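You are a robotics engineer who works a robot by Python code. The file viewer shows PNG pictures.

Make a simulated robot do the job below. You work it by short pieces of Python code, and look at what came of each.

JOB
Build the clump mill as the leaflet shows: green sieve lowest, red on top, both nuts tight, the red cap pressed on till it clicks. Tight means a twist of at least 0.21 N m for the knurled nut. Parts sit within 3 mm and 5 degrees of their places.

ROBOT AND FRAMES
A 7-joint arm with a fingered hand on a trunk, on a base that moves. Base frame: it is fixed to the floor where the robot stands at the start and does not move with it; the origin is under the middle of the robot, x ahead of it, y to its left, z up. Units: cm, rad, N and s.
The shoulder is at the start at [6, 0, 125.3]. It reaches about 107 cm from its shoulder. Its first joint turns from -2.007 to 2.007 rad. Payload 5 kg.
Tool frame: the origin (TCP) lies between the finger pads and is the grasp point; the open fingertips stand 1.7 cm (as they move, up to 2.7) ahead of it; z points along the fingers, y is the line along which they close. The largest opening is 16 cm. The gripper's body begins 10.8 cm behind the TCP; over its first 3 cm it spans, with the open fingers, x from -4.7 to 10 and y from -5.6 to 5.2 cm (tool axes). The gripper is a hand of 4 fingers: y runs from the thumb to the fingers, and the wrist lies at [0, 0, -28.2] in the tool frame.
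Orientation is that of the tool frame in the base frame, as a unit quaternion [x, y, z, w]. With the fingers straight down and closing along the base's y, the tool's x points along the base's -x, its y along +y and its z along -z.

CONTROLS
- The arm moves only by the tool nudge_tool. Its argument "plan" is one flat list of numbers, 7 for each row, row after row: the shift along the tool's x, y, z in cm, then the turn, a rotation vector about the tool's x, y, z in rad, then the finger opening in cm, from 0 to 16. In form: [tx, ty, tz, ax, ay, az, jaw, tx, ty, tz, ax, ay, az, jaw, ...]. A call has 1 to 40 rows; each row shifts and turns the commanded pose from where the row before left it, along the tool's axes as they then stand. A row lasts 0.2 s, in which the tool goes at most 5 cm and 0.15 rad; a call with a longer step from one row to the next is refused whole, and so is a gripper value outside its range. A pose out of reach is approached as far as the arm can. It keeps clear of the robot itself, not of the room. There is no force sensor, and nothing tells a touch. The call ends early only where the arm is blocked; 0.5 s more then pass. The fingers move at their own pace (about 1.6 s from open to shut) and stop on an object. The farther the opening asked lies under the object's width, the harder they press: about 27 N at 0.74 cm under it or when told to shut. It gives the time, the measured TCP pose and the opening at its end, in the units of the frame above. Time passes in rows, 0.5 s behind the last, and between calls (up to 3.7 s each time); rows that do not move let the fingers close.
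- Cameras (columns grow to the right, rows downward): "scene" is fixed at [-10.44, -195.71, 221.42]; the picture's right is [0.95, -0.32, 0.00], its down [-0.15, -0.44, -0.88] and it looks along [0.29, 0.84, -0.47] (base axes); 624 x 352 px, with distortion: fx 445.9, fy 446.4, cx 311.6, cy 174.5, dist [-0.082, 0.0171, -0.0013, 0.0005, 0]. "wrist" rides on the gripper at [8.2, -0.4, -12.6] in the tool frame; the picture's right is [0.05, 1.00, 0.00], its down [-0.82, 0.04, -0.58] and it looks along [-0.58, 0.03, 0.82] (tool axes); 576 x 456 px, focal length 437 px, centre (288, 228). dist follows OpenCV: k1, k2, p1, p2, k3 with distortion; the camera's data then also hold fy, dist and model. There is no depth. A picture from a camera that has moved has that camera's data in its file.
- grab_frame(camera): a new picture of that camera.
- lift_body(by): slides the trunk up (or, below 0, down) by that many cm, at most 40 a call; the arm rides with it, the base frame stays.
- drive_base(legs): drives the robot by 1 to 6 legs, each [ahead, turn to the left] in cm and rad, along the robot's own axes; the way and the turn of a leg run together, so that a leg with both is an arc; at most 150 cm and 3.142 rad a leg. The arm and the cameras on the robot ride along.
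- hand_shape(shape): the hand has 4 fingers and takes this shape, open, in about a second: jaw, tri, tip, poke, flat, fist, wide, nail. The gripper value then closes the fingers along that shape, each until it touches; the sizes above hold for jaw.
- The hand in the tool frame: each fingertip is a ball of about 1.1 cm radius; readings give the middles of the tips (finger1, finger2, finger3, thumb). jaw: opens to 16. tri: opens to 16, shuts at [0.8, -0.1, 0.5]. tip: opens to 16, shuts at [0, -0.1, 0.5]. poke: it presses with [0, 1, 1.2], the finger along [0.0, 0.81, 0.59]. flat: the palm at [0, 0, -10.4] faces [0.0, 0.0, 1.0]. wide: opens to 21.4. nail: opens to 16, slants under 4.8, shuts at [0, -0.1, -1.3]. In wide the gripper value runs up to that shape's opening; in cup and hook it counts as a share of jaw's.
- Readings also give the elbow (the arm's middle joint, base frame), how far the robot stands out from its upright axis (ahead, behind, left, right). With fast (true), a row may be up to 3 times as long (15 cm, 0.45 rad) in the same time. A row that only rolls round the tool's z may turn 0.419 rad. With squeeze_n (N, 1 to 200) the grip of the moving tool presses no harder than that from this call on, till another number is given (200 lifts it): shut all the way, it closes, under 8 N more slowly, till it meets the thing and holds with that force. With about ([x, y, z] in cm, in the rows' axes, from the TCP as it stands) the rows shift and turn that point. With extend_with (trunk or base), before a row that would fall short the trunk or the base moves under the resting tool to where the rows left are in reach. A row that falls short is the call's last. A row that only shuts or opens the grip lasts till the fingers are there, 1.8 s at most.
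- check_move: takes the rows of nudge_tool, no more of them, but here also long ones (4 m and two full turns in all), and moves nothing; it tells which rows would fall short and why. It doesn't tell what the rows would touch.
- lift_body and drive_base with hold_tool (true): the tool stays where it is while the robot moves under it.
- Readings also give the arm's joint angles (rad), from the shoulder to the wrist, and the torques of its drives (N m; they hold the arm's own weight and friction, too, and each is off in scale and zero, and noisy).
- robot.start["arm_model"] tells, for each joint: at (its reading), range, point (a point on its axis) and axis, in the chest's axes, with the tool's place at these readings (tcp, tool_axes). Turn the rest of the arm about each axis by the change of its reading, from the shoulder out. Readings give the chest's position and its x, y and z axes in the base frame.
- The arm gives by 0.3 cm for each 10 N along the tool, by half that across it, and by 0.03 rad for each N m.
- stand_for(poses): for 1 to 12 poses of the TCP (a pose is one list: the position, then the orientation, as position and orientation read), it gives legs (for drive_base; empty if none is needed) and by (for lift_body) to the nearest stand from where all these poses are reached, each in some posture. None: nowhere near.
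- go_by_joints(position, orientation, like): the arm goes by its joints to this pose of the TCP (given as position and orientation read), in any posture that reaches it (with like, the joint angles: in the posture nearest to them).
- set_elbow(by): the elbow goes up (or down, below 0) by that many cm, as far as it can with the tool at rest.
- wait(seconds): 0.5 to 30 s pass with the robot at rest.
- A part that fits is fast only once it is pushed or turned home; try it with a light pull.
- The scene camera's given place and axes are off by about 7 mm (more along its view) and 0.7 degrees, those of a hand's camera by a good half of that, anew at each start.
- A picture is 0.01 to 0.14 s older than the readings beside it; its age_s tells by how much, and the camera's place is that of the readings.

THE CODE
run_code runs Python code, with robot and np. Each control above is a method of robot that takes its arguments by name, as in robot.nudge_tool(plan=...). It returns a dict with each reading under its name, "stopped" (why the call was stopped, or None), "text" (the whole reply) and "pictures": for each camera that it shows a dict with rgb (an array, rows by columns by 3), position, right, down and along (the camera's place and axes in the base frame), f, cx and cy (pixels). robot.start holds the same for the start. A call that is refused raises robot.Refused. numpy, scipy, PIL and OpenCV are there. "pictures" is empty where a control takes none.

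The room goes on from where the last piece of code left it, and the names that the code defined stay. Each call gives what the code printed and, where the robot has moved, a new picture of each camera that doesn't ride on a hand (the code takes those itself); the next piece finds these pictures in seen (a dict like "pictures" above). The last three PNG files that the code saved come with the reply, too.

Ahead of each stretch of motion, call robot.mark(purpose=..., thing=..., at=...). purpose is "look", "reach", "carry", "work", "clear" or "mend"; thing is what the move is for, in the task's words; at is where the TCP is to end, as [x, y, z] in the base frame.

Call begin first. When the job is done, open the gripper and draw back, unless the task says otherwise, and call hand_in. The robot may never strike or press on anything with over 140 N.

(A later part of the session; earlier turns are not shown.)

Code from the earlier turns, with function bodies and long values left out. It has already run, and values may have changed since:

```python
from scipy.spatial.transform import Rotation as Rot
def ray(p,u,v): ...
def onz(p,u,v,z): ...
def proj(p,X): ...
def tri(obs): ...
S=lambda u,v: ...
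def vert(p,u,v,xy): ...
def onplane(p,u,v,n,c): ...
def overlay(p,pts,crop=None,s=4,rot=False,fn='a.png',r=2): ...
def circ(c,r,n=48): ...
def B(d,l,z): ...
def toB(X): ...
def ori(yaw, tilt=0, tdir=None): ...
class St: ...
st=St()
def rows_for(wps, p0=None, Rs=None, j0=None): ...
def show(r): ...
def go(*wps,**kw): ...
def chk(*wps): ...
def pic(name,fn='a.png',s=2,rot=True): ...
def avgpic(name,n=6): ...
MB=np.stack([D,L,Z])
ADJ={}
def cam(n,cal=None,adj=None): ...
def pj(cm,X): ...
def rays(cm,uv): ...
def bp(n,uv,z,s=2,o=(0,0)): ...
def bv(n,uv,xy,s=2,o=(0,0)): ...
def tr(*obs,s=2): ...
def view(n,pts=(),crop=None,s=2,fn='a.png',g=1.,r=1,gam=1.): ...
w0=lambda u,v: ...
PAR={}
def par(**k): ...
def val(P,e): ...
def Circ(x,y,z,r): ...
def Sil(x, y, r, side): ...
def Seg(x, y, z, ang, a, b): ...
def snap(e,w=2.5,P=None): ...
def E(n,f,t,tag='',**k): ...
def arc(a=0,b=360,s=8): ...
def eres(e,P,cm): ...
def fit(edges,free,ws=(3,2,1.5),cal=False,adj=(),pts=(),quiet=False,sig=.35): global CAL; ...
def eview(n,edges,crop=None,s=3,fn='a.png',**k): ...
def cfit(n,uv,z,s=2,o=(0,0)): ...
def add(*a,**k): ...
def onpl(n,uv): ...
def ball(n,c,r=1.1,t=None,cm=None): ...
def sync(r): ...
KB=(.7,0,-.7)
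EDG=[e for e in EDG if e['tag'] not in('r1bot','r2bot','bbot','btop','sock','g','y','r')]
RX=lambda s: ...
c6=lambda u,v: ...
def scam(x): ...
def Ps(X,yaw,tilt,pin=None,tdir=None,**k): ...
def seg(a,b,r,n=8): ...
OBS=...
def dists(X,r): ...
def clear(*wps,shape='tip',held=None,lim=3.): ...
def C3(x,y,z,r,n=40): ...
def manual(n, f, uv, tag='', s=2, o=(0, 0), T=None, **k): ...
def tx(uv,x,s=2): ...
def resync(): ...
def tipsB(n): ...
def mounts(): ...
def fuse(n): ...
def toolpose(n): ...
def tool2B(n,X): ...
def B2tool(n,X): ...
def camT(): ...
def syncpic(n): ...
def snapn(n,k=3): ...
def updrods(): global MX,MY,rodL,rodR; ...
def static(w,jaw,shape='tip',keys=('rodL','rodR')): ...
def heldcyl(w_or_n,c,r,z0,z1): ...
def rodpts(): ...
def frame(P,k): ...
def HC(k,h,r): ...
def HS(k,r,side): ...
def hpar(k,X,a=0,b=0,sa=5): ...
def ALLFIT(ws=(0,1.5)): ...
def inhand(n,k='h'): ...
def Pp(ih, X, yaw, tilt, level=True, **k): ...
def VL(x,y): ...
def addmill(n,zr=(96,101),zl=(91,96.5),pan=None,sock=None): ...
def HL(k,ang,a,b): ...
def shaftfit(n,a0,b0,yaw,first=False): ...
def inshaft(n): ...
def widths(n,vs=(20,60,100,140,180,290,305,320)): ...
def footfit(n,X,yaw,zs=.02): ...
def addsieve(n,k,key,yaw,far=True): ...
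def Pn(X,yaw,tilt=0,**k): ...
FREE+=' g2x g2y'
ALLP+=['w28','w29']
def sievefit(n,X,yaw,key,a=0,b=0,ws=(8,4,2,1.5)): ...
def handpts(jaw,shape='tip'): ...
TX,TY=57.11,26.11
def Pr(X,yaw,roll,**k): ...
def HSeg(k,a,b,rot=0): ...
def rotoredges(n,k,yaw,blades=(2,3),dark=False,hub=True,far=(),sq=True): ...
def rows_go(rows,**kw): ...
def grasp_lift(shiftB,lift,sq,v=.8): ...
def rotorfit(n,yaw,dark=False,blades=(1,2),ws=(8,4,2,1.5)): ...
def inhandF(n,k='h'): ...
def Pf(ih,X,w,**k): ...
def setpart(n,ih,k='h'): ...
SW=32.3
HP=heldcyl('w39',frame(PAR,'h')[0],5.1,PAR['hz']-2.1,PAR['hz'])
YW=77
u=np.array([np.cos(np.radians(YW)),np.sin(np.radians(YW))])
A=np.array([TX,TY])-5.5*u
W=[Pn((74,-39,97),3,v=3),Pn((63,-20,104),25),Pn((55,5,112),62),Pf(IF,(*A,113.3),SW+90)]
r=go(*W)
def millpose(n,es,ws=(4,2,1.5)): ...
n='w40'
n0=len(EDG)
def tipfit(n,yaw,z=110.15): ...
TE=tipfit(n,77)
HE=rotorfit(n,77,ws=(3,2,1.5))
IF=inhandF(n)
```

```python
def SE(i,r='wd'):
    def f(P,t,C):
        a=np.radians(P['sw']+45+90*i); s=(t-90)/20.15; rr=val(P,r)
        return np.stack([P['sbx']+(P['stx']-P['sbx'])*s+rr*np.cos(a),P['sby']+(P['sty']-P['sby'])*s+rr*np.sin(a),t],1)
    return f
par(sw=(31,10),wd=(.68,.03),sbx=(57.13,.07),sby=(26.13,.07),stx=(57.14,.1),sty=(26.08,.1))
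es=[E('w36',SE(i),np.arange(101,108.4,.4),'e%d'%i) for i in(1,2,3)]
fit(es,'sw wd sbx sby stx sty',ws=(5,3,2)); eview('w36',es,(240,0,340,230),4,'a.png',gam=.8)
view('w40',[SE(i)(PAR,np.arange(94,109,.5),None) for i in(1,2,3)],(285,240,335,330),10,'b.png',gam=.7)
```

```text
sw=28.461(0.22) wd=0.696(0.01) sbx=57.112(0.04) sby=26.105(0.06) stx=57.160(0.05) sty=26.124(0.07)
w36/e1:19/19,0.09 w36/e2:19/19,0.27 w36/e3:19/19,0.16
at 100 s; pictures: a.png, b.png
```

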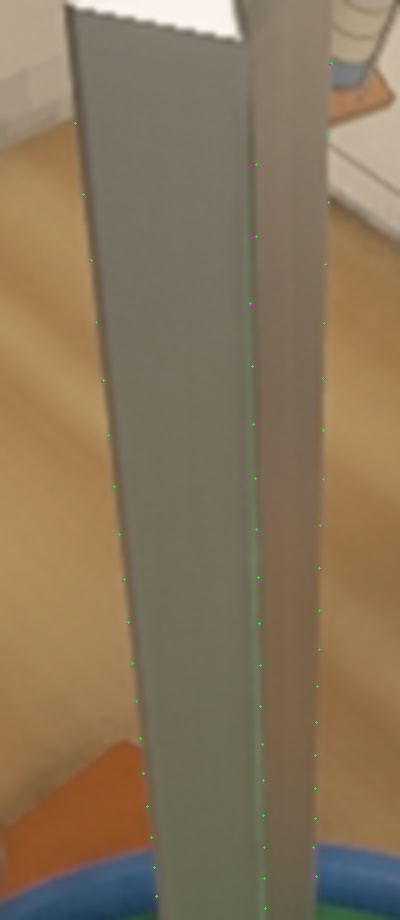

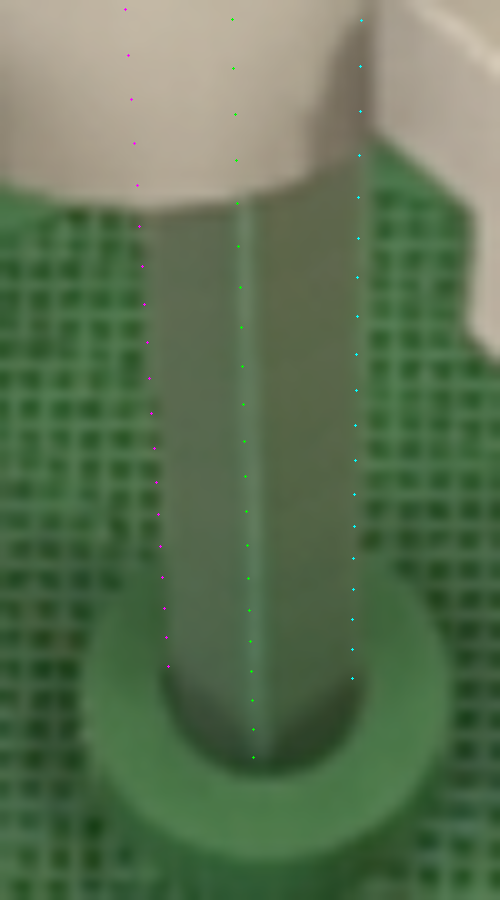

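```python
TX,TY,SW=57.15,26.08,29.0
syncpic('w40')
r=go(Pf(IF,(TX,TY,112.5),SW+90,v=2,blend=0),Pf(IF,(TX,TY,111.8),SW+90,v=.35,blend=0),Pf(IF,(TX,TY,110.55),SW+90,v=.4))
n='w41'; snapn(n); n0=len(EDG)
for sd in(1,-1): add(n,Sil(*RX(-1),'rrod',sd),np.arange(103,106.5,.4),'rodL')
add(n,Circ(*RX(-1),'zrod','rrod'),arc(30,140,20),'topL'); add(n,Circ('qx','qy','qz+hf','Rr'),arc(215,290,5),'pbot',key=KB); add(n,Circ('qx','qy','qz+Hb','Rq'),arc(200,310,5),'pq',key=(0,-.5,.8))
millpose(n,EDG[n0:]); setpart(n,IF); HE=rotorfit(n,74,ws=(3,2,1.5))
view(n,[circ([TX,TY,110.1],.33,12)],(250,160,350,270),8,'a.png',gam=.8); eview(n,EDG,None,2,'b.png')
```

```text
t 102.4 pos [ 41.67  46.42 108.78] B [ 56.72  25.95 108.78] err [-0.02 -0.17 -0.03] rerr [ 0.15 -0.33  0.16] grip 2.01 elbowB [ 31.61  -3.91 142.33] stopped None
   q [-0.955, 0.6, -0.007, 1.194, -0.44, 1.63, -2.517] tau [0.69, -40.03, -0.43, -9.05, 0.21, -0.04, -0.03] chest [16.9, -16.12, 112.25]
[array([ 43.72,  38.54, 121.45]), array([ 43.72,  38.54, 121.45])] 4.457595993745939
w41 adj [ 0.02 -0.04 -0.05] [ 0.02 -0.01  0.03] rodL:4,0.50 rodL:7,0.19 topL:6,0.31 pbot:0,0.00 pq:9,0.39
hx=57.077(0.01) hy=26.001(0.02) hz=110.674(0.03) ha=0.203(0.16) hb=-0.583(0.22) hw=119.088(0.13)
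w41/sq:6/6,0.22 w41/sq:6/6,0.18 w41/sq:6/6,0.12 w41/sq:6/6,0.16 w41/hubfar:3/8,0.76 w41/hubbot:7/7,0.47 w41/bt:10/10,0.20 w41/bb:10/10,0.18 w41/bt:10/10,0.09 w41/bb:10/10,0.31 w41/bt:8/10,0.35 w41/bt:0/10,0.00
at 102 s; pictures: scene, a.png, b.png
```

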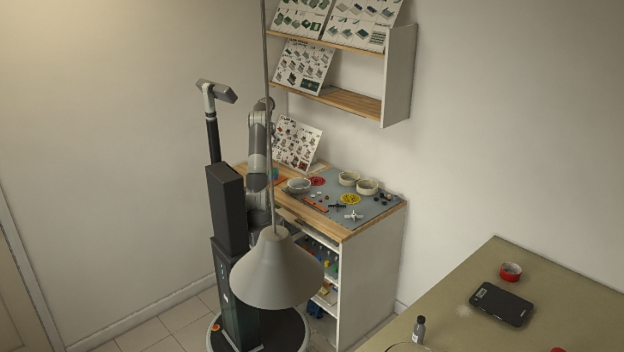

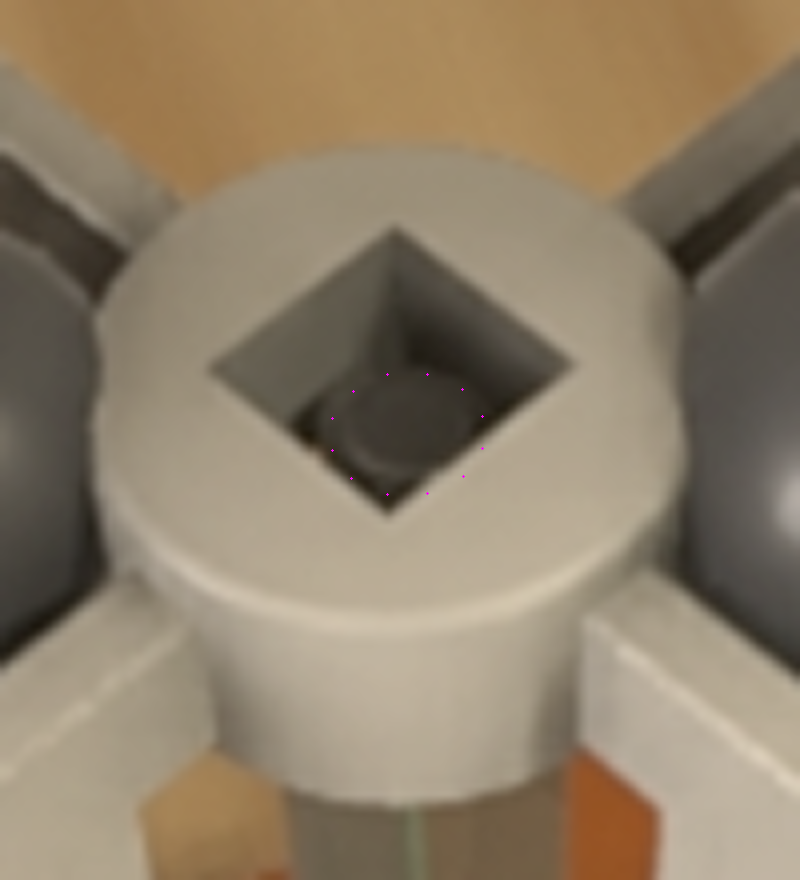

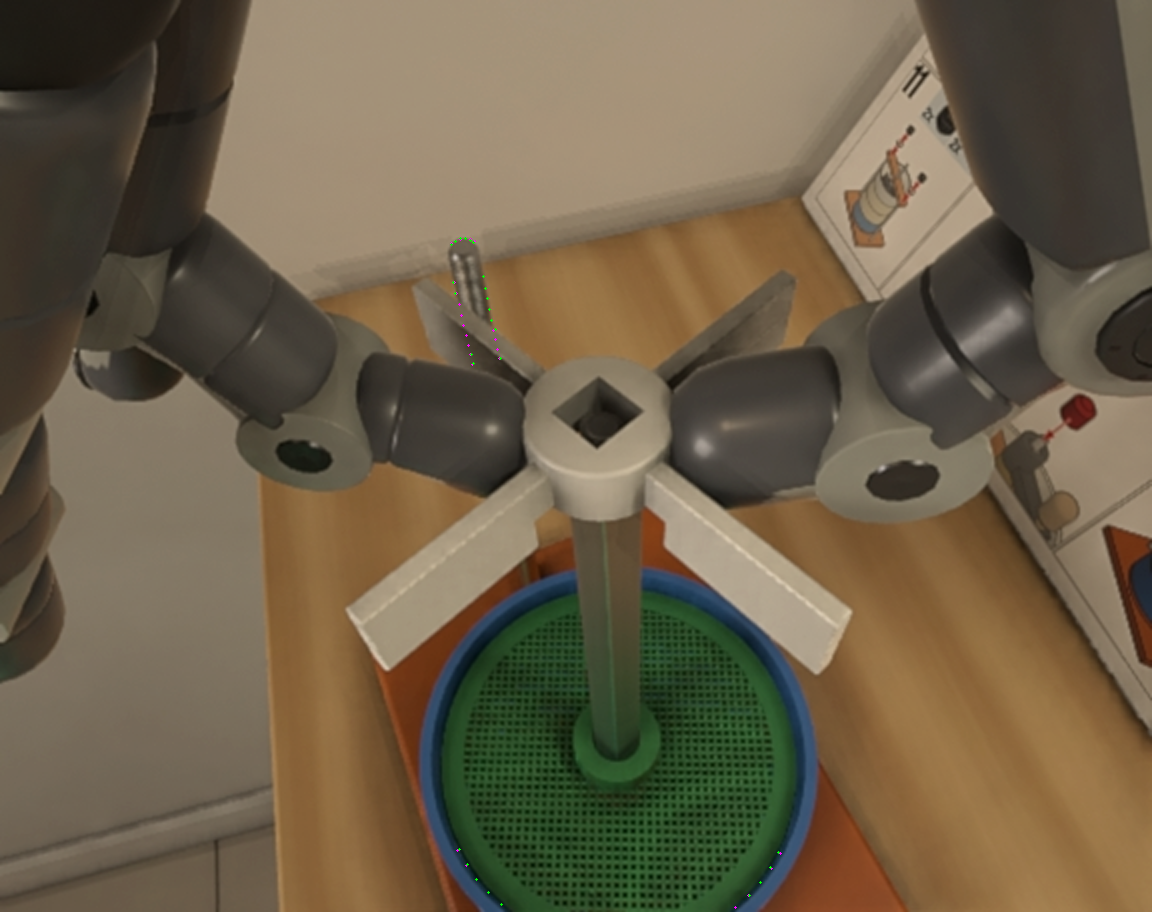

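```python
IF=inhandF('w41'); syncpic('w41'); TX,TY,SW=57.16,26.12,28.3
r=go(Pf(IF,(TX,TY,110.45),SW+90,n=1,blend=0),Pf(IF,(TX,TY,109.5),SW+90,v=.25))
n='w42'; snapn(n); setpart(n,IF); HE=rotorfit(n,74,ws=(3,2,1.5)); print(inhandF(n)[0],IF[0])
view(n,[circ([TX,TY,110.1],.33,12)],(250,160,350,270),8,'a.png',gam=.8)
```

```text
t 103.6 pos [ 41.81  46.71 107.74] B [ 56.97  26.16 107.74] err [ 0.13  0.08 -0.01] rerr [-0.37  0.17  0.05] grip 2.01 elbowB [ 32.38  -3.19 141.37] stopped None
   q [-0.951, 0.623, -0.005, 1.187, -0.435, 1.63, -2.505] tau [-0.22, -40.66, -0.09, -8.9, 0.32, 0.03, -0.01] chest [16.9, -16.1, 112.25]
[array([ 43.88,  38.85, 120.34]), array([ 43.88,  38.85, 120.34])] 9.006290864603638
hx=57.301(0.01) hy=26.152(0.02) hz=109.517(0.03) ha=-0.121(0.18) hb=0.382(0.23) hw=118.384(0.14)
w42/sq:2/6,0.14 w42/sq:6/6,0.17 w42/sq:6/6,0.14 w42/sq:6/6,0.42 w42/hubfar:1/8,0.30 w42/hubbot:7/7,0.52 w42/bt:10/10,0.21 w42/bb:10/10,0.20 w42/bt:10/10,0.11 w42/bb:10/10,0.42 w42/bt:7/10,0.26 w42/bt:0/10,0.00
[-0.05 -0.24 -1.79] [-0.07 -0.24 -1.76]
at 104 s; pictures: scene, a.png
```

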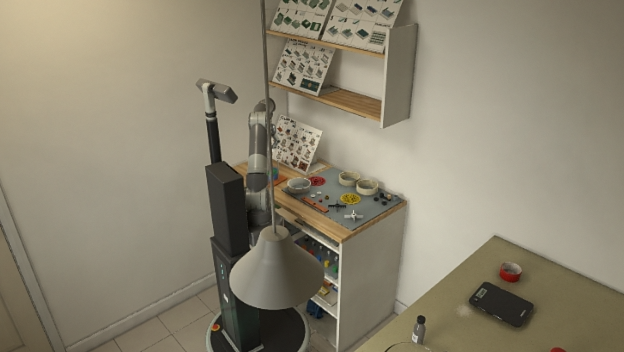

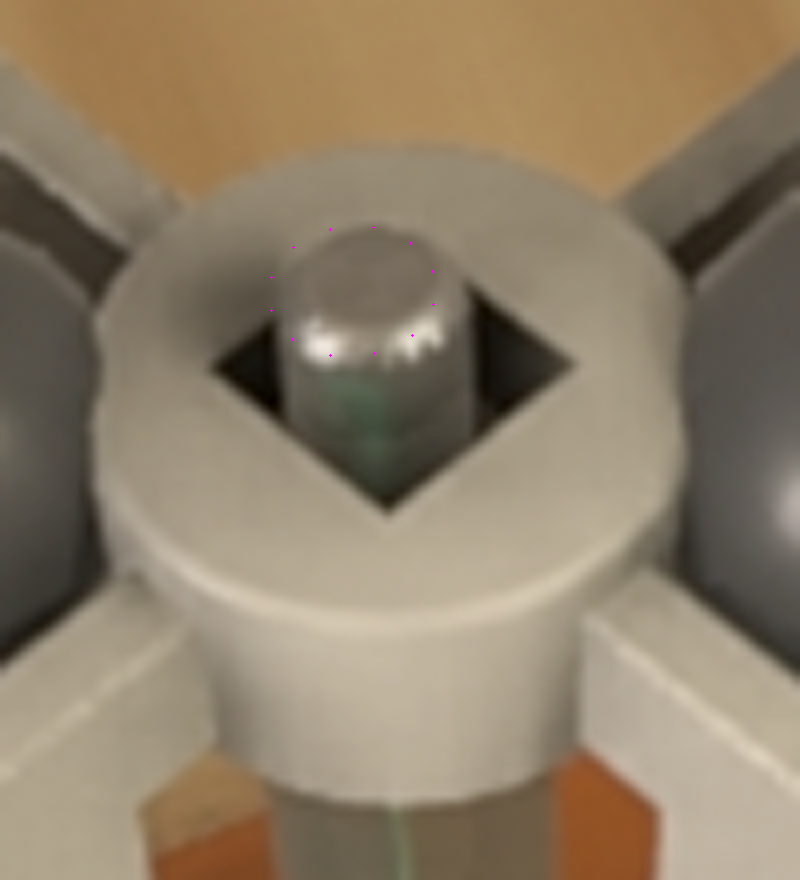

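```python
SW=PAR['ma']+90; print(SW)
W=[Pf(IF,(57.12,26.12,108.2),28.3+90,v=.7,blend=0),Pf(IF,(57.12,26.12,106.5),SW+90+6,v=.8,w=.1,blend=0),Pf(IF,(57.12,26.12,102.0),SW+90,v=1.5)]
clear(*W,shape='nailheld')
r=go(*W)
snapn('w43',2); view('w43',[],None,2,'b.png',gam=.8)
robot.mark(purpose='clear',thing='white rotor',at=list(Pn((TX,TY,112),54)['p']))
r=go(dict(jaw=3.6,n=1),dict(n=2)); print(r['fingertips'])
snapn('w44'); view('w44',[C3('qx','qy','qz+Hb','Rr'),circ([57.12,26.12,92.57+1.25+1.35],1.25,16)],None,2,'a.png',gam=.8)
```

```text
9.307491264129112
Traceback (most recent call last):
  File "code81", line 3, in <module>
    W=[Pf(IF,(57.12,26.12,108.2),28.3+90,v=.7,blend=0),Pf(IF,(57.12,26.12,106.5),SW+90+6,v=.8,w=.1,blend=0),Pf(IF,(57.12,26.12,102.0),SW+90,v=1.5)]
                                                       ~~^^^^^^^^^^^^^^^^^^^^^^^^^^^^^^^^^^^^^^^^^^^^^^^^^^
TypeError: Pf() got multiple values for argument 'w'
at 104 s; pictures: none, as the robot has not moved
```

```python
def Pf(ih,X,hd,**k):
    Rt=MB.T@Rot.from_euler('z',hd,degrees=True).as_matrix()@ih[1].T; return dict(p=B(*X)-Rt@ih[0],R=Rot.from_matrix(Rt),**k)
W=[Pf(IF,(57.12,26.12,108.2),28.3+90,v=.7,blend=0),Pf(IF,(57.12,26.12,105.5),SW+90+3,v=.8,w=.1,blend=0),Pf(IF,(57.12,26.12,102.0),SW+90,v=1.5)]
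clear(*W,shape='nailheld')
r=go(*W)
snapn('w43',2); view('w43',[],None,2,'b.png',gam=.8)
robot.mark(purpose='clear',thing='white rotor',at=list(Pn((TX,TY,112),54)['p']))
r=go(dict(jaw=3.6,n=1),dict(n=2)); print(r['fingertips'])
snapn('w44'); view('w44',[C3('qx','qy','qz+Hb','Rr'),circ([57.12,26.12,92.57+1.25+1.35],1.25,16)],None,2,'a.png',gam=.8)
```

```text
8 rows, reach 68.8 {'rodL': (1.6, 7), 'shaft': (0.3, 7)} every row is in reach

t 105.7 pos [ 41.65  46.68 100.21] B [ 56.81  26.2  100.21] err [ 0.03 -0.05 -0.04] rerr [-0.38  0.22  0.13] grip 2.01 elbowB [ 32.34  -2.07 140.38] stopped None
   q [-0.974, 0.661, -0.042, 1.321, -0.309, 1.391, -2.114] tau [0.36, -41.35, -0.6, -8.86, 0.34, -0.05, -0.08] chest [16.9, -16.11, 112.25]
[array([ 41.08,  38.65, 112.7 ]), array([ 41.08,  38.65, 112.7 ])] 2.457818083983106
t 107.3 pos [ 41.66  46.71 100.15] B [ 56.83  26.22 100.15] err [ 0.04 -0.02 -0.1 ] rerr [-0.3   0.13  0.29] grip 3.58 elbowB [ 32.55  -2.07 140.36] stopped None
   q [-0.974, 0.658, -0.042, 1.325, -0.309, 1.389, -2.114] tau [0.13, -40.23, -0.49, -8.76, 0.27, 0.05, -0.03] chest [16.9, -16.11, 112.25]
[[3.0, 12.36, -1.44], [0.07, 2.78, -1.15], [-2.95, 12.53, -1.47], [0.0, -3.09, -1.39]]
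[array([ 41.06,  38.62, 112.73]), array([ 41.06,  38.62, 112.73])] 5.479367182423652
at 107 s; pictures: scene, b.png, a.png
```

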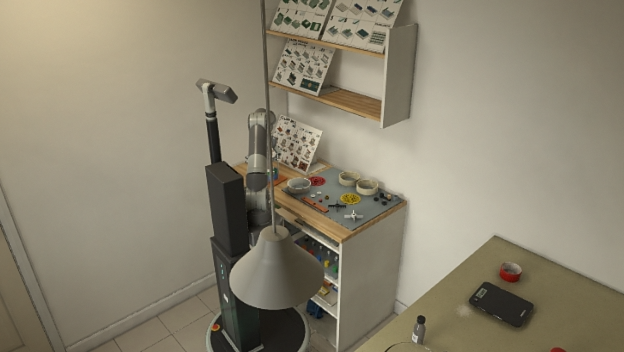

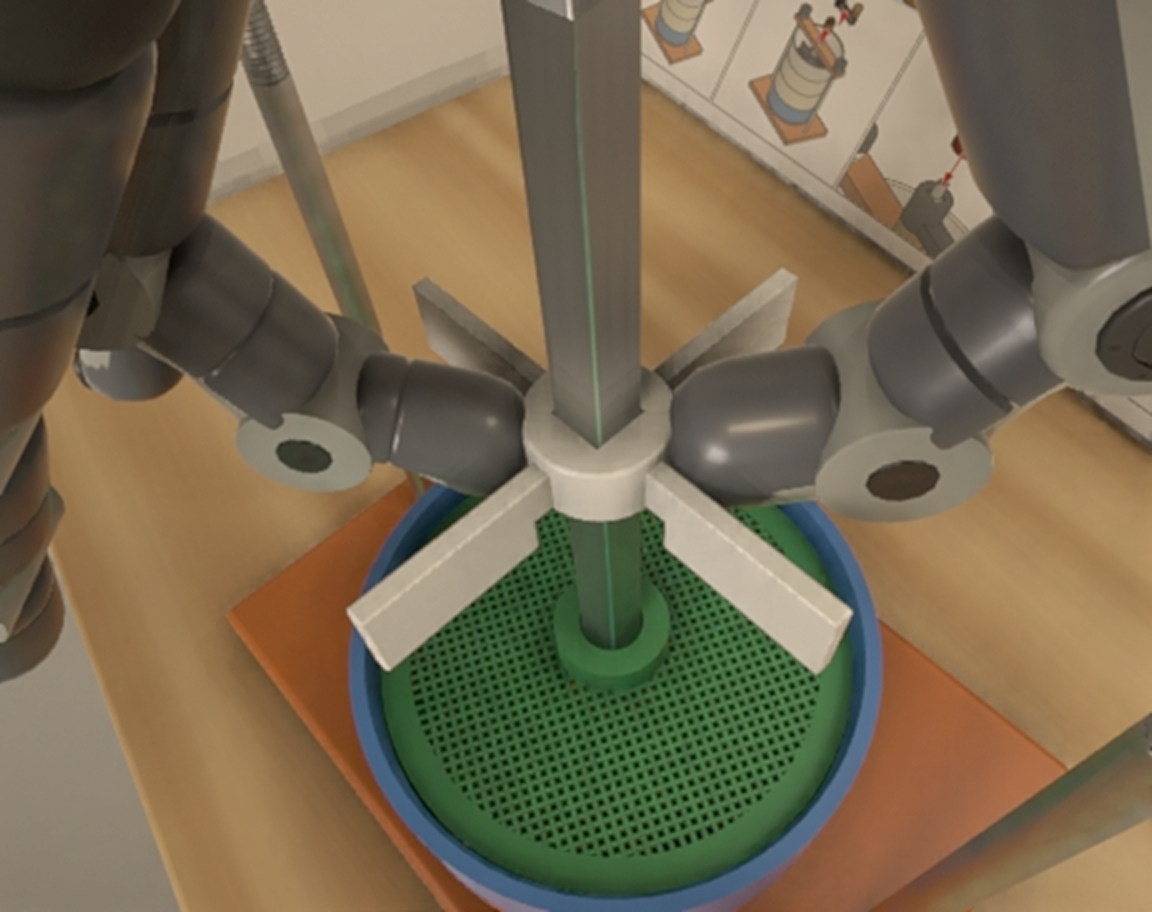

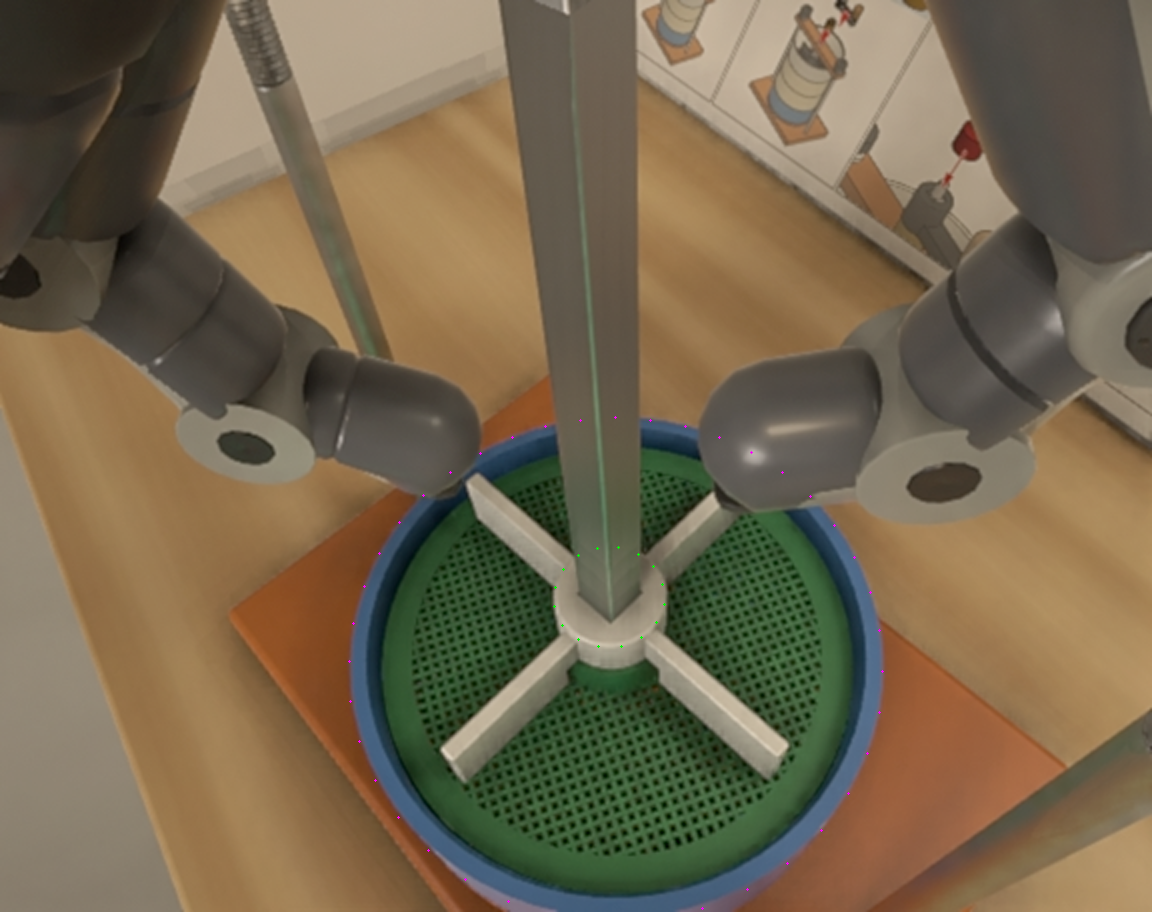

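```python
R1X,R1Y=PAR['r1x'],PAR['r1y']
PINT=np.array([0,-.2,.5])
def Pw(c,z,yaw,tilt=31,rw=5.9,**k):
    a=np.radians(yaw+90); return Ps((c[0]+rw*np.cos(a),c[1]+rw*np.sin(a),z),yaw,tilt,pin=PINT,**k)
for th in(28,31,34): print(th,[(yw,static(Pw((57.12,26.15),95.5,yw,th),j,'tip',('shaft','rodL','rodR'))) for yw,j in((54,.8),(54,2.4))])
W=[Pn((TX,TY,111.5),54,v=3.5,jaw=4.2),Pn((60,8,111.5),40,8),Ps((76,-4,101.5),20,24),Pw((R1X-1.5,R1Y),97.5,10,v=3)]
clear(*W,shape='nail')
robot.mark(purpose='reach',thing='beige ring',at=list(Pw((R1X,R1Y),91.5,10)['p']))
r=go(*W)
r=robot.hand_shape(shape='tip'); show(r); st.jaw=16
snapn('w45'); view('w45',[C3('r1x','r1y','zm+Hr','Rr'),C3('r1x','r1y','zm',5.4),C3('r2x','r2y','zm+Hr','Rr')],gam=.9)
```

```text
28 [(54, {'shaft': 0.37, 'rodL': 4.7, 'rodR': 5.41}), (54, {'shaft': 0.28, 'rodL': 4.95, 'rodR': 5.28})]
31 [(54, {'shaft': 0.53, 'rodL': 4.7, 'rodR': 5.29}), (54, {'shaft': 0.44, 'rodL': 4.95, 'rodR': 5.17})]
34 [(54, {'shaft': 0.67, 'rodL': 4.71, 'rodR': 5.19}), (54, {'shaft': 0.56, 'rodL': 4.94, 'rodR': 5.06})]
18 rows, reach 68.7 {'shaft': (1.1, 2)} every row is in reach

t 111.4 pos [82.98 29.26 97.78] B [87.77 -6.26 97.78] err [ 0.08 -0.3  -0.15] rerr [-0.26  0.18 -0.16] grip 3.91 elbowB [ 39.42 -12.48 140.79] stopped None
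   q [-0.546, 0.642, -0.286, 1.559, 0.183, 0.508, -1.873] tau [-0.18, -40.25, -2.99, -8.97, 0.35, -0.91, 0.06] chest [16.83, -16.17, 112.37]
t 112.3 pos [83.01 29.42 97.8 ] B [87.86 -6.12 97.8 ] err [ 0.11 -0.14 -0.13] rerr [-0.22  0.04 -0.13] grip 15.87 elbowB [ 39.35 -11.97 141.35] stopped None
   q [-0.546, 0.641, -0.286, 1.56, 0.183, 0.503, -1.871] tau [0.03, -39.76, -3.23, -8.81, 0.26, -0.9, 0.03] chest [16.85, -16.15, 112.36]
[array([ 71.95,  21.59, 104.48]), array([ 71.95,  21.59, 104.48])] 9.250527940220923
at 112 s; pictures: scene, a.png
```

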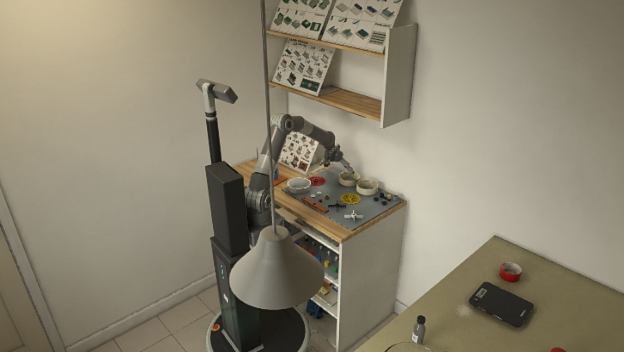

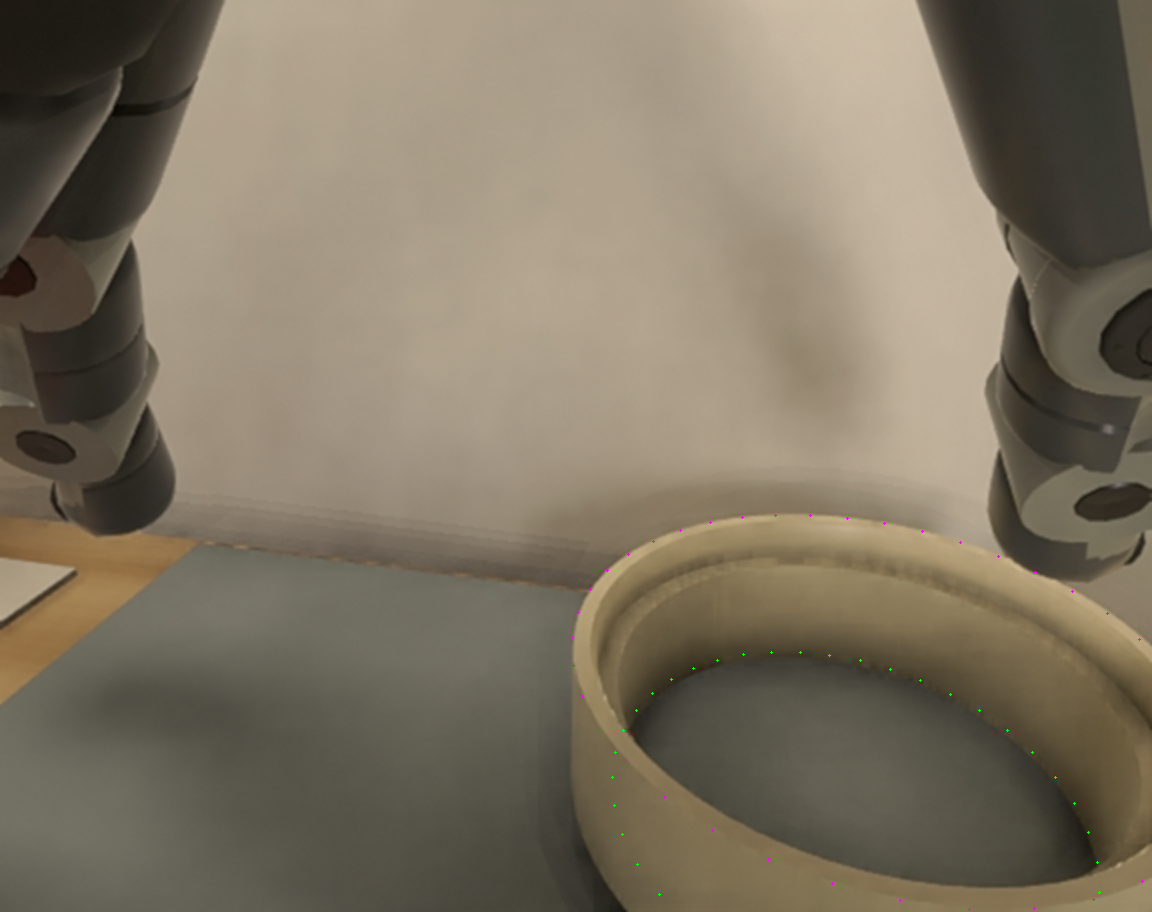

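```python
n='w45'; n0=len(EDG); par(Rin=5.3); FREE+=' Rin'
KBe=(0,0,0)
add(n,Circ('r1x','r1y','zm+Hr','Rr'),arc(-25,100,5),'r1top',key=(-.2,0,.9)); add(n,Circ('r1x','r1y','zm+Hr','Rq'),arc(120,200,5),'r1q',key=(.6,.6,.4))
add(n,Circ('r1x','r1y','zm','Rin'),arc(-60,70,6),'r1in',key=(.8,.4,-.6)); add(n,Sil('r1x','r1y','Rr',1),np.arange(89.8,92.5,.3),'sil')
fit(EDG[n0:],'Rin',ws=(5,3,1.5),adj=[n]); ALLP.append(n); print(ADJ[n][:3])
syncpic(n)
r=go(Pw((R1X,R1Y),95,10,rw=5.85,jaw=3.4,n=5,blend=.5),Pw((R1X,R1Y),91.3,10,rw=5.85,jaw=2.8,v=1)); print(r['fingertips'])
n='w46'; snapn(n)
es=[E(n,Circ('r1x','r1y','zm+Hr','Rr'),arc(-10,45,5),'r1top',key=(-.2,0,.9)),E(n,Circ('r1x','r1y','zm+Hr','Rq'),arc(125,220,5),'r1q',key=(.6,.6,.4)),E(n,Circ('r1x','r1y','zm+hf','Rr'),arc(130,220,5),'r1bot',key=(-.6,-.6,-.4))]
millpose(n,es,(6,3,1.5)); ALLP.remove(n); print('centre in tool',B2tool(n,[R1X,R1Y,91.3])); eview(n,es,None,2,'a.png')
```

```text
Rin=5.242(0.03)
w45/r1top:0/26,0.00 w45/r1q:17/17,0.17 w45/r1in:12/22,0.19 w45/sil:10/10,0.14
[-0.04  0.01 -0.  ]
t 114.6 pos [84.14 30.14 91.68] B [89.18 -5.91 91.68] err [-0.16  0.02 -0.05] rerr [-0.01  0.49 -0.05] grip 4.56 elbowB [ 42.47 -12.22 137.59] stopped None
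   q [-0.487, 0.754, -0.218, 1.527, 0.225, 0.408, -1.869] tau [0.41, -42.61, -2.26, -8.29, 0.25, -0.86, -0.05] chest [16.85, -16.16, 112.36]
[[3.02, 12.42, -1.36], [-0.01, 2.64, 0.61], [-3.0, 12.05, -1.11], [-0.03, -4.19, 0.44]]
[array([73.35, 22.2 , 98.34]), array([73.35, 22.2 , 98.34])] 1.1226686870532814
w46 adj [-0.01  0.12 -0.04] [ 0.34  0.04 -0.01] r1top:8,0.48 r1q:14,0.18 r1bot:15,0.09
centre in tool [-0.17 -6.07  0.5 ]
at 115 s; pictures: scene, a.png
```

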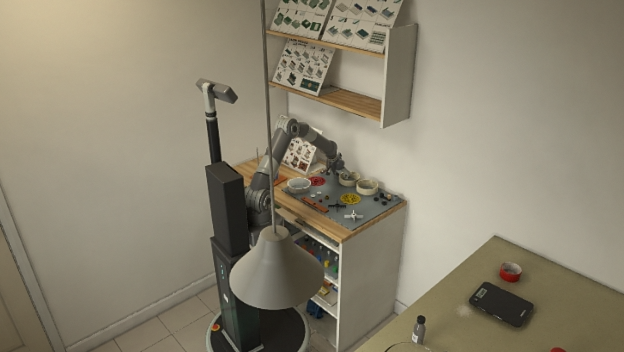

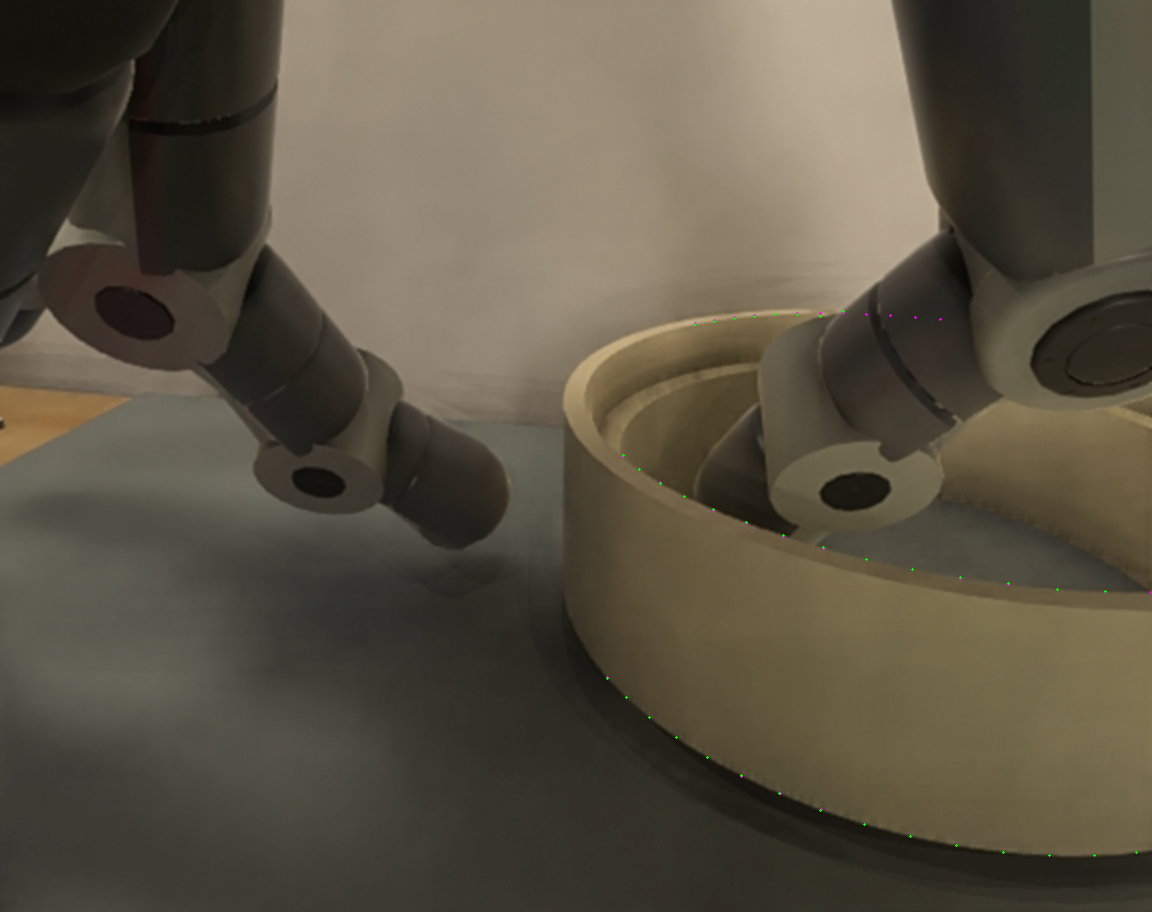

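```python
robot.mark(purpose='carry',thing='beige ring',at=list(Pw((TX,TY),95.2,54)['p']))
r=grasp_lift((0,0,0),2.4,26,v=.6)
n='w47'; snapn(n)
def ringfit(n,X,yaw,a=0,b=0,ws=(8,4,2,1.5),H='Hr',R='Rr',Rq='Rq',show_=True):
    fr=hpar('h',X,a,b)
    HE=[E(n,HC('h',H,R),arc(yaw+28,yaw+95,5),'top'),E(n,HC('h',H,Rq),arc(yaw+115,yaw+190,5),'q'),E(n,HC('h','hf','Rr'),arc(yaw+112,yaw+195,5),'bot'),E(n,HS('h','Rr',1),np.arange(.8,3.6,.3),'sil')]
    fit(HE,fr,ws=ws); return HE
view(n,[circ(tool2B(n,B2tool('w46',[R1X,R1Y,PAR['zm']+h])),6.41,60) for h in(.42,4.0)],None,2,'a.png')
```

```text
t 117.5 pos [84.25 30.08 94.03] B [89.26 -6.01 94.03] err [-0.05 -0.04 -0.1 ] rerr [0.2  0.55 0.01] grip 0.48 elbowB [ 41.6  -12.26 138.97] stopped None
   q [-0.513, 0.724, -0.258, 1.518, 0.237, 0.463, -1.897] tau [-0.36, -42.32, -3.32, -8.62, 0.14, -1.05, 0.0] chest [16.85, -16.15, 112.38]
[[2.99, 10.17, 0.19], [0.0, 0.93, 0.56], [-3.0, 10.18, 0.15], [0.01, -1.58, 0.25]]
[array([ 73.46,  22.29, 100.65]), array([ 73.46,  22.29, 100.65])] 3.240055433723197
at 118 s; pictures: scene, a.png
```

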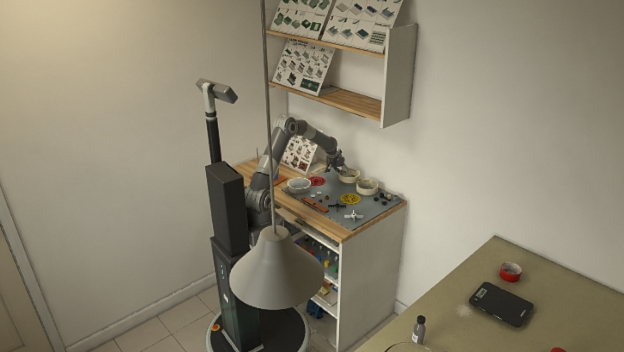

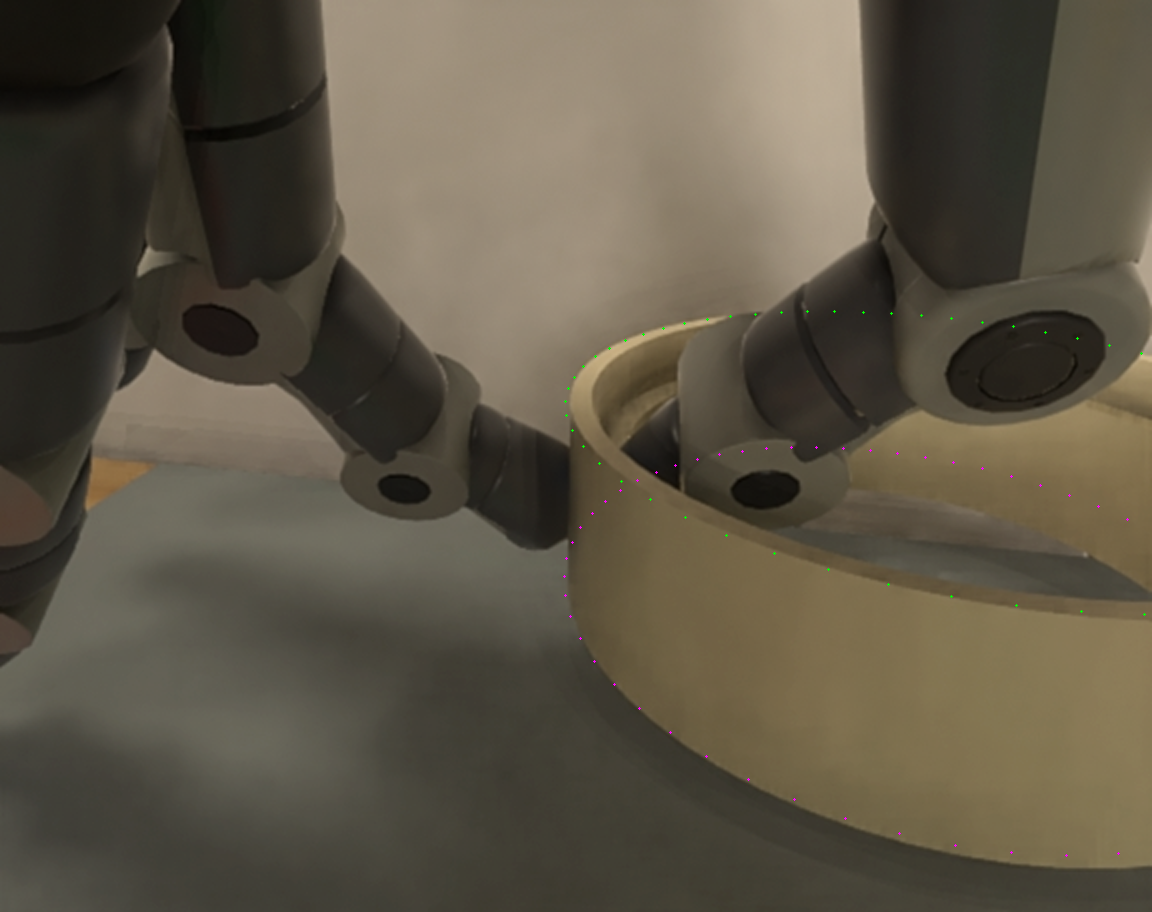

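```python
ADJ['w46']=np.zeros(6)
HE=ringfit('w47',tool2B('w47',B2tool('w46',[R1X,R1Y,PAR['zm']]))+[0,0,-.12],10,1.,0); IH=inhand('w47'); print(IH)
eview('w47',HE,(250,130,576,456),3,'b.png')
HP=heldcyl('w47',frame(PAR,'h')[0],6.42,PAR['hz'],PAR['hz']+4)[:-1]
del OBS['ring1']; syncpic('w47'); QX,QY=PAR['qx'],PAR['qy']
W=[Pw((R1X-.5,R1Y),96.5,10,v=2),Ps((76,-3,103),22,31),Ps((60,15,114),45,31),Pp(IH,(QX,QY,112),54,31,blend=1),Pp(IH,(QX,QY,107),54,31,v=2.5,blend=0),Pp(IH,(QX,QY,96.3),54,31,v=2.5)]
clear(*W,held=HP)
```

```text
hx=90.589(0.01) hy=-11.987(0.01) hz=91.426(0.01) ha=0.642(0.09) hb=-0.094(0.05)
w47/top:14/14,0.22 w47/q:14/16,0.15 w47/bot:16/17,0.09 w47/sil:10/10,0.16
(array([ 1.14, -6.15,  2.29]), array([-0.51, -0.  , -0.86]))
23 rows, reach 61.9 {'rodR': (2.0, 8), 'shaft': (0.5, 22), 'held-rodR': (1.9, 22), 'held-rodL': (1.9, 22), 'held-ring2': (1.7, 0), 'held-shaft': (1.8, 14), 'held-pan': (2.9, 22), 'held-wall': (2.4, 0)} every row is in reach
at 118 s; pictures: scene, b.png
```

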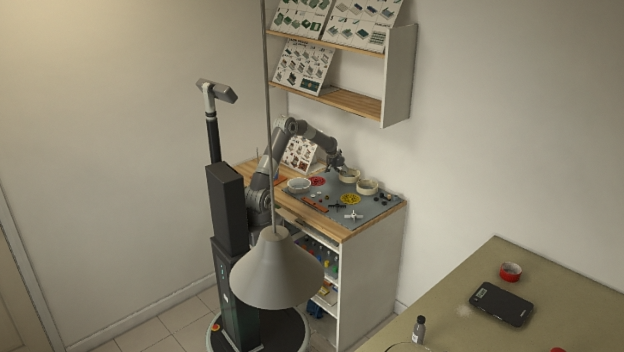

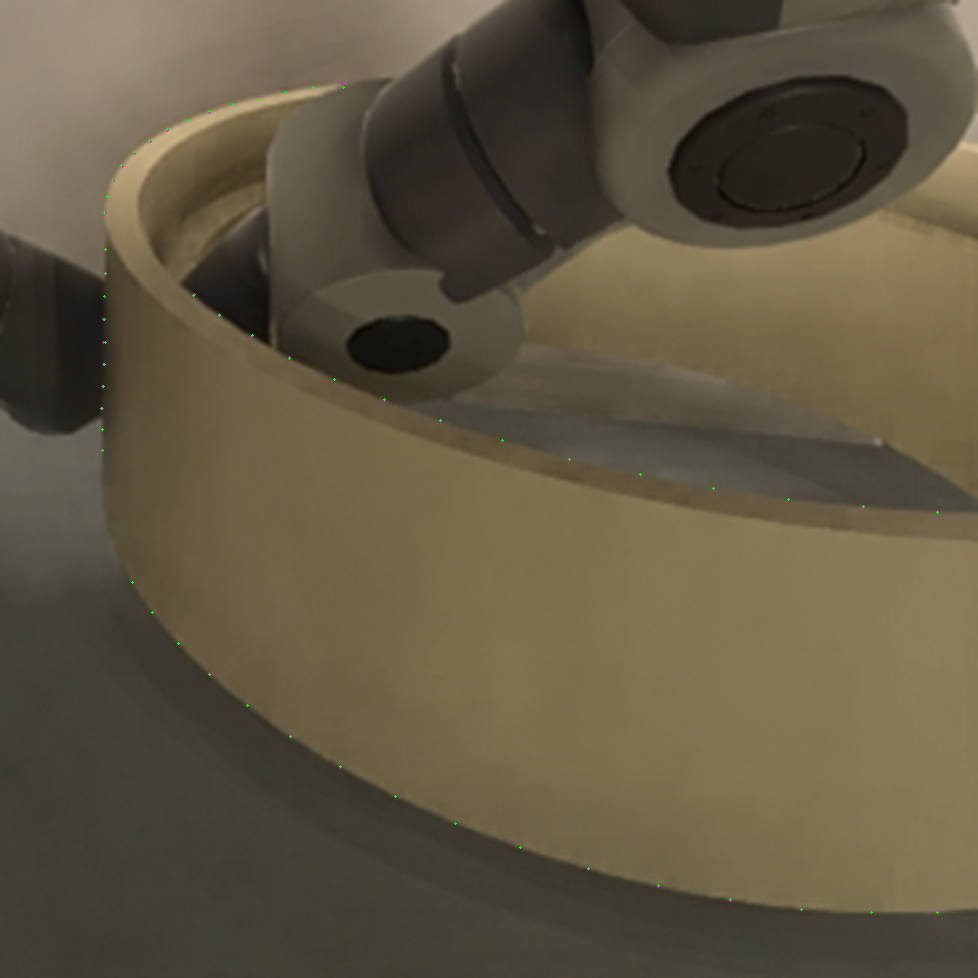

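```python
r=go(*W); print(r['fingertips'])
n='w48'; snapn(n)
view(n,[tool2B(n,HP[:,:3]),C3('qx','qy','qz+Hb','Rr',60),rodpts(),[[TX,TY,z] for z in np.arange(96.15,110.2,1)]],gam=.8)
```

```text
t 122.6 pos [35.94 48.18 98.81] B [52.17 29.85 98.81] err [ 0.04  0.24 -0.02] rerr [-0.1  -0.33 -0.28] grip 0.48 elbowB [ 25.46  -7.54 146.58] stopped None
   q [-1.063, 0.38, 0.01, 1.934, -0.166, 0.342, -1.567] tau [0.0, -32.31, -0.11, -8.32, 0.09, -1.15, 0.02] chest [16.85, -16.16, 112.36]
[[2.99, 10.17, 0.19], [0.0, 0.93, 0.56], [-3.0, 10.18, 0.15], [0.01, -1.58, 0.25]]
[array([ 33.26,  34.85, 105.44]), array([ 33.26,  34.85, 105.44])] 3.4227620918615984
at 123 s; pictures: scene, a.png
```

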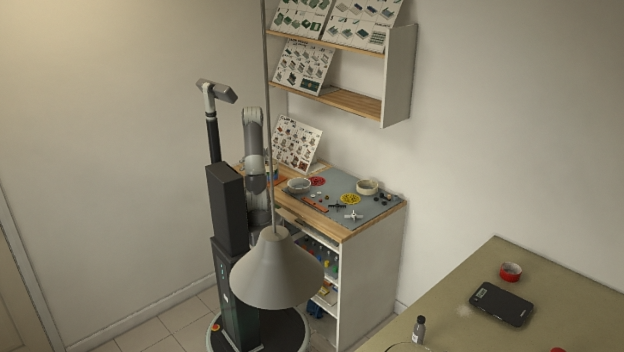

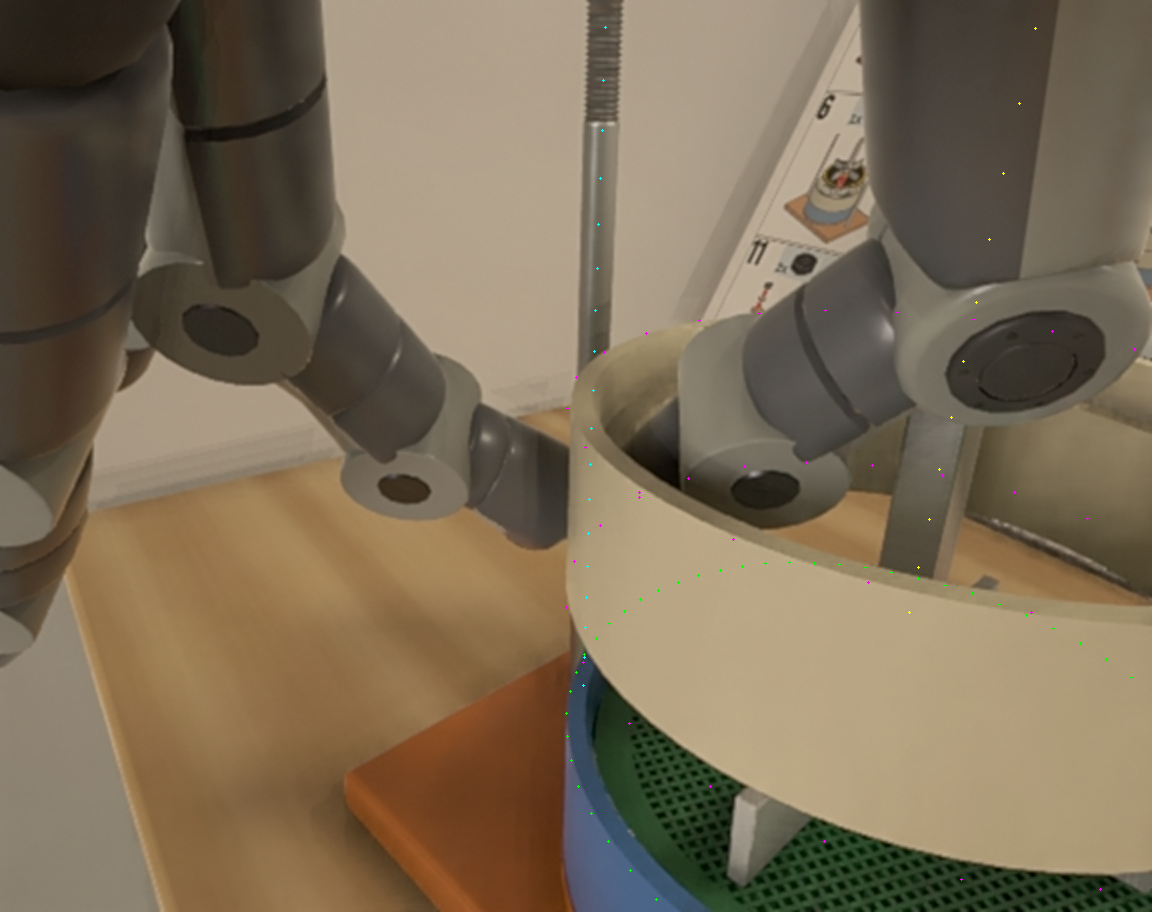

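```python
def ringstage(n,IH,zlow,Hlow='qz+Hb',low=('qx','qy'),top=True,yaw=54):
    n0=len(EDG)
    for sd in(1,-1): add(n,Sil(*RX(-1),'rrod',sd),np.arange(zlow+3.5,103.8,.3),'rodL') if zlow+3.5<103.5 else None
    if top: add(n,Circ(*low,Hlow,'Rq'),arc(yaw+85,yaw+135,4),'pq')
    add(n,Sil('qx','qy','Rr',1),np.arange(90.2,93,.3),'psil',key=KB)
    millpose(n,EDG[n0:],(5,2,1.5))
    t,Rt=toolpose(n); z=Rt@IH[1]; HE=ringfit(n,t+Rt@IH[0],yaw,*np.degrees([-z[1],z[0]]),ws=(5,3,1.5)); return HE
HE=ringstage('w48',IH,96.3); IH=inhand('w48'); print(IH,QX,QY); eview('w48',HE+EDG,(250,0,576,456),2,'b.png')
syncpic('w48')
r=go(Pp(IH,(QX,QY,95.6),54,31,v=.5,blend=0),Pp(IH,(QX,QY,93.75),54,31,v=.6))
n='w49'; snapn(n); HE=ringstage(n,IH,93.75); eview(n,HE+EDG,(250,0,576,456),2,'a.png')
```

```text
w48 adj [ 0.    0.06 -0.01] [-0.09  0.04  0.01] rodL:14,0.09 rodL:14,0.11 pq:13,0.63 psil:0,0.00
hx=57.083(0.01) hy=26.219(0.01) hz=96.170(0.01) ha=-0.179(0.06) hb=0.381(0.08)
w48/top:13/14,0.15 w48/q:14/16,0.09 w48/bot:16/17,0.17 w48/sil:10/10,0.14
(array([ 1.22, -6.12,  2.3 ]), array([-0.51, -0.01, -0.86])) 57.13096098912489 26.17699867947301
t 124.0 pos [35.94 48.11 96.24] B [52.14 29.79 96.24] err [ 0.02  0.11 -0.02] rerr [0.16 0.33 0.26] grip 0.48 elbowB [ 26.44  -6.84 146.21] stopped None
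   q [-1.052, 0.419, 0.019, 1.96, -0.154, 0.262, -1.548] tau [-0.4, -33.94, -0.22, -8.5, 0.06, -1.12, -0.02] chest [16.84, -16.13, 112.35]
[array([ 33.37,  34.92, 102.71]), array([ 33.37,  34.92, 102.71])] 3.3186906067251463
w49 adj [-0.01  0.06 -0.04] [-0.05  0.03 -0.02] rodL:22,0.10 rodL:22,0.15 pq:5,0.43 psil:0,0.00
hx=57.089(0.01) hy=26.255(0.01) hz=93.615(0.01) ha=0.002(0.06) hb=-0.006(0.09)
w49/top:14/14,0.22 w49/q:14/16,0.16 w49/bot:16/17,0.14 w49/sil:10/10,0.14
at 124 s; pictures: scene, b.png, a.png
```

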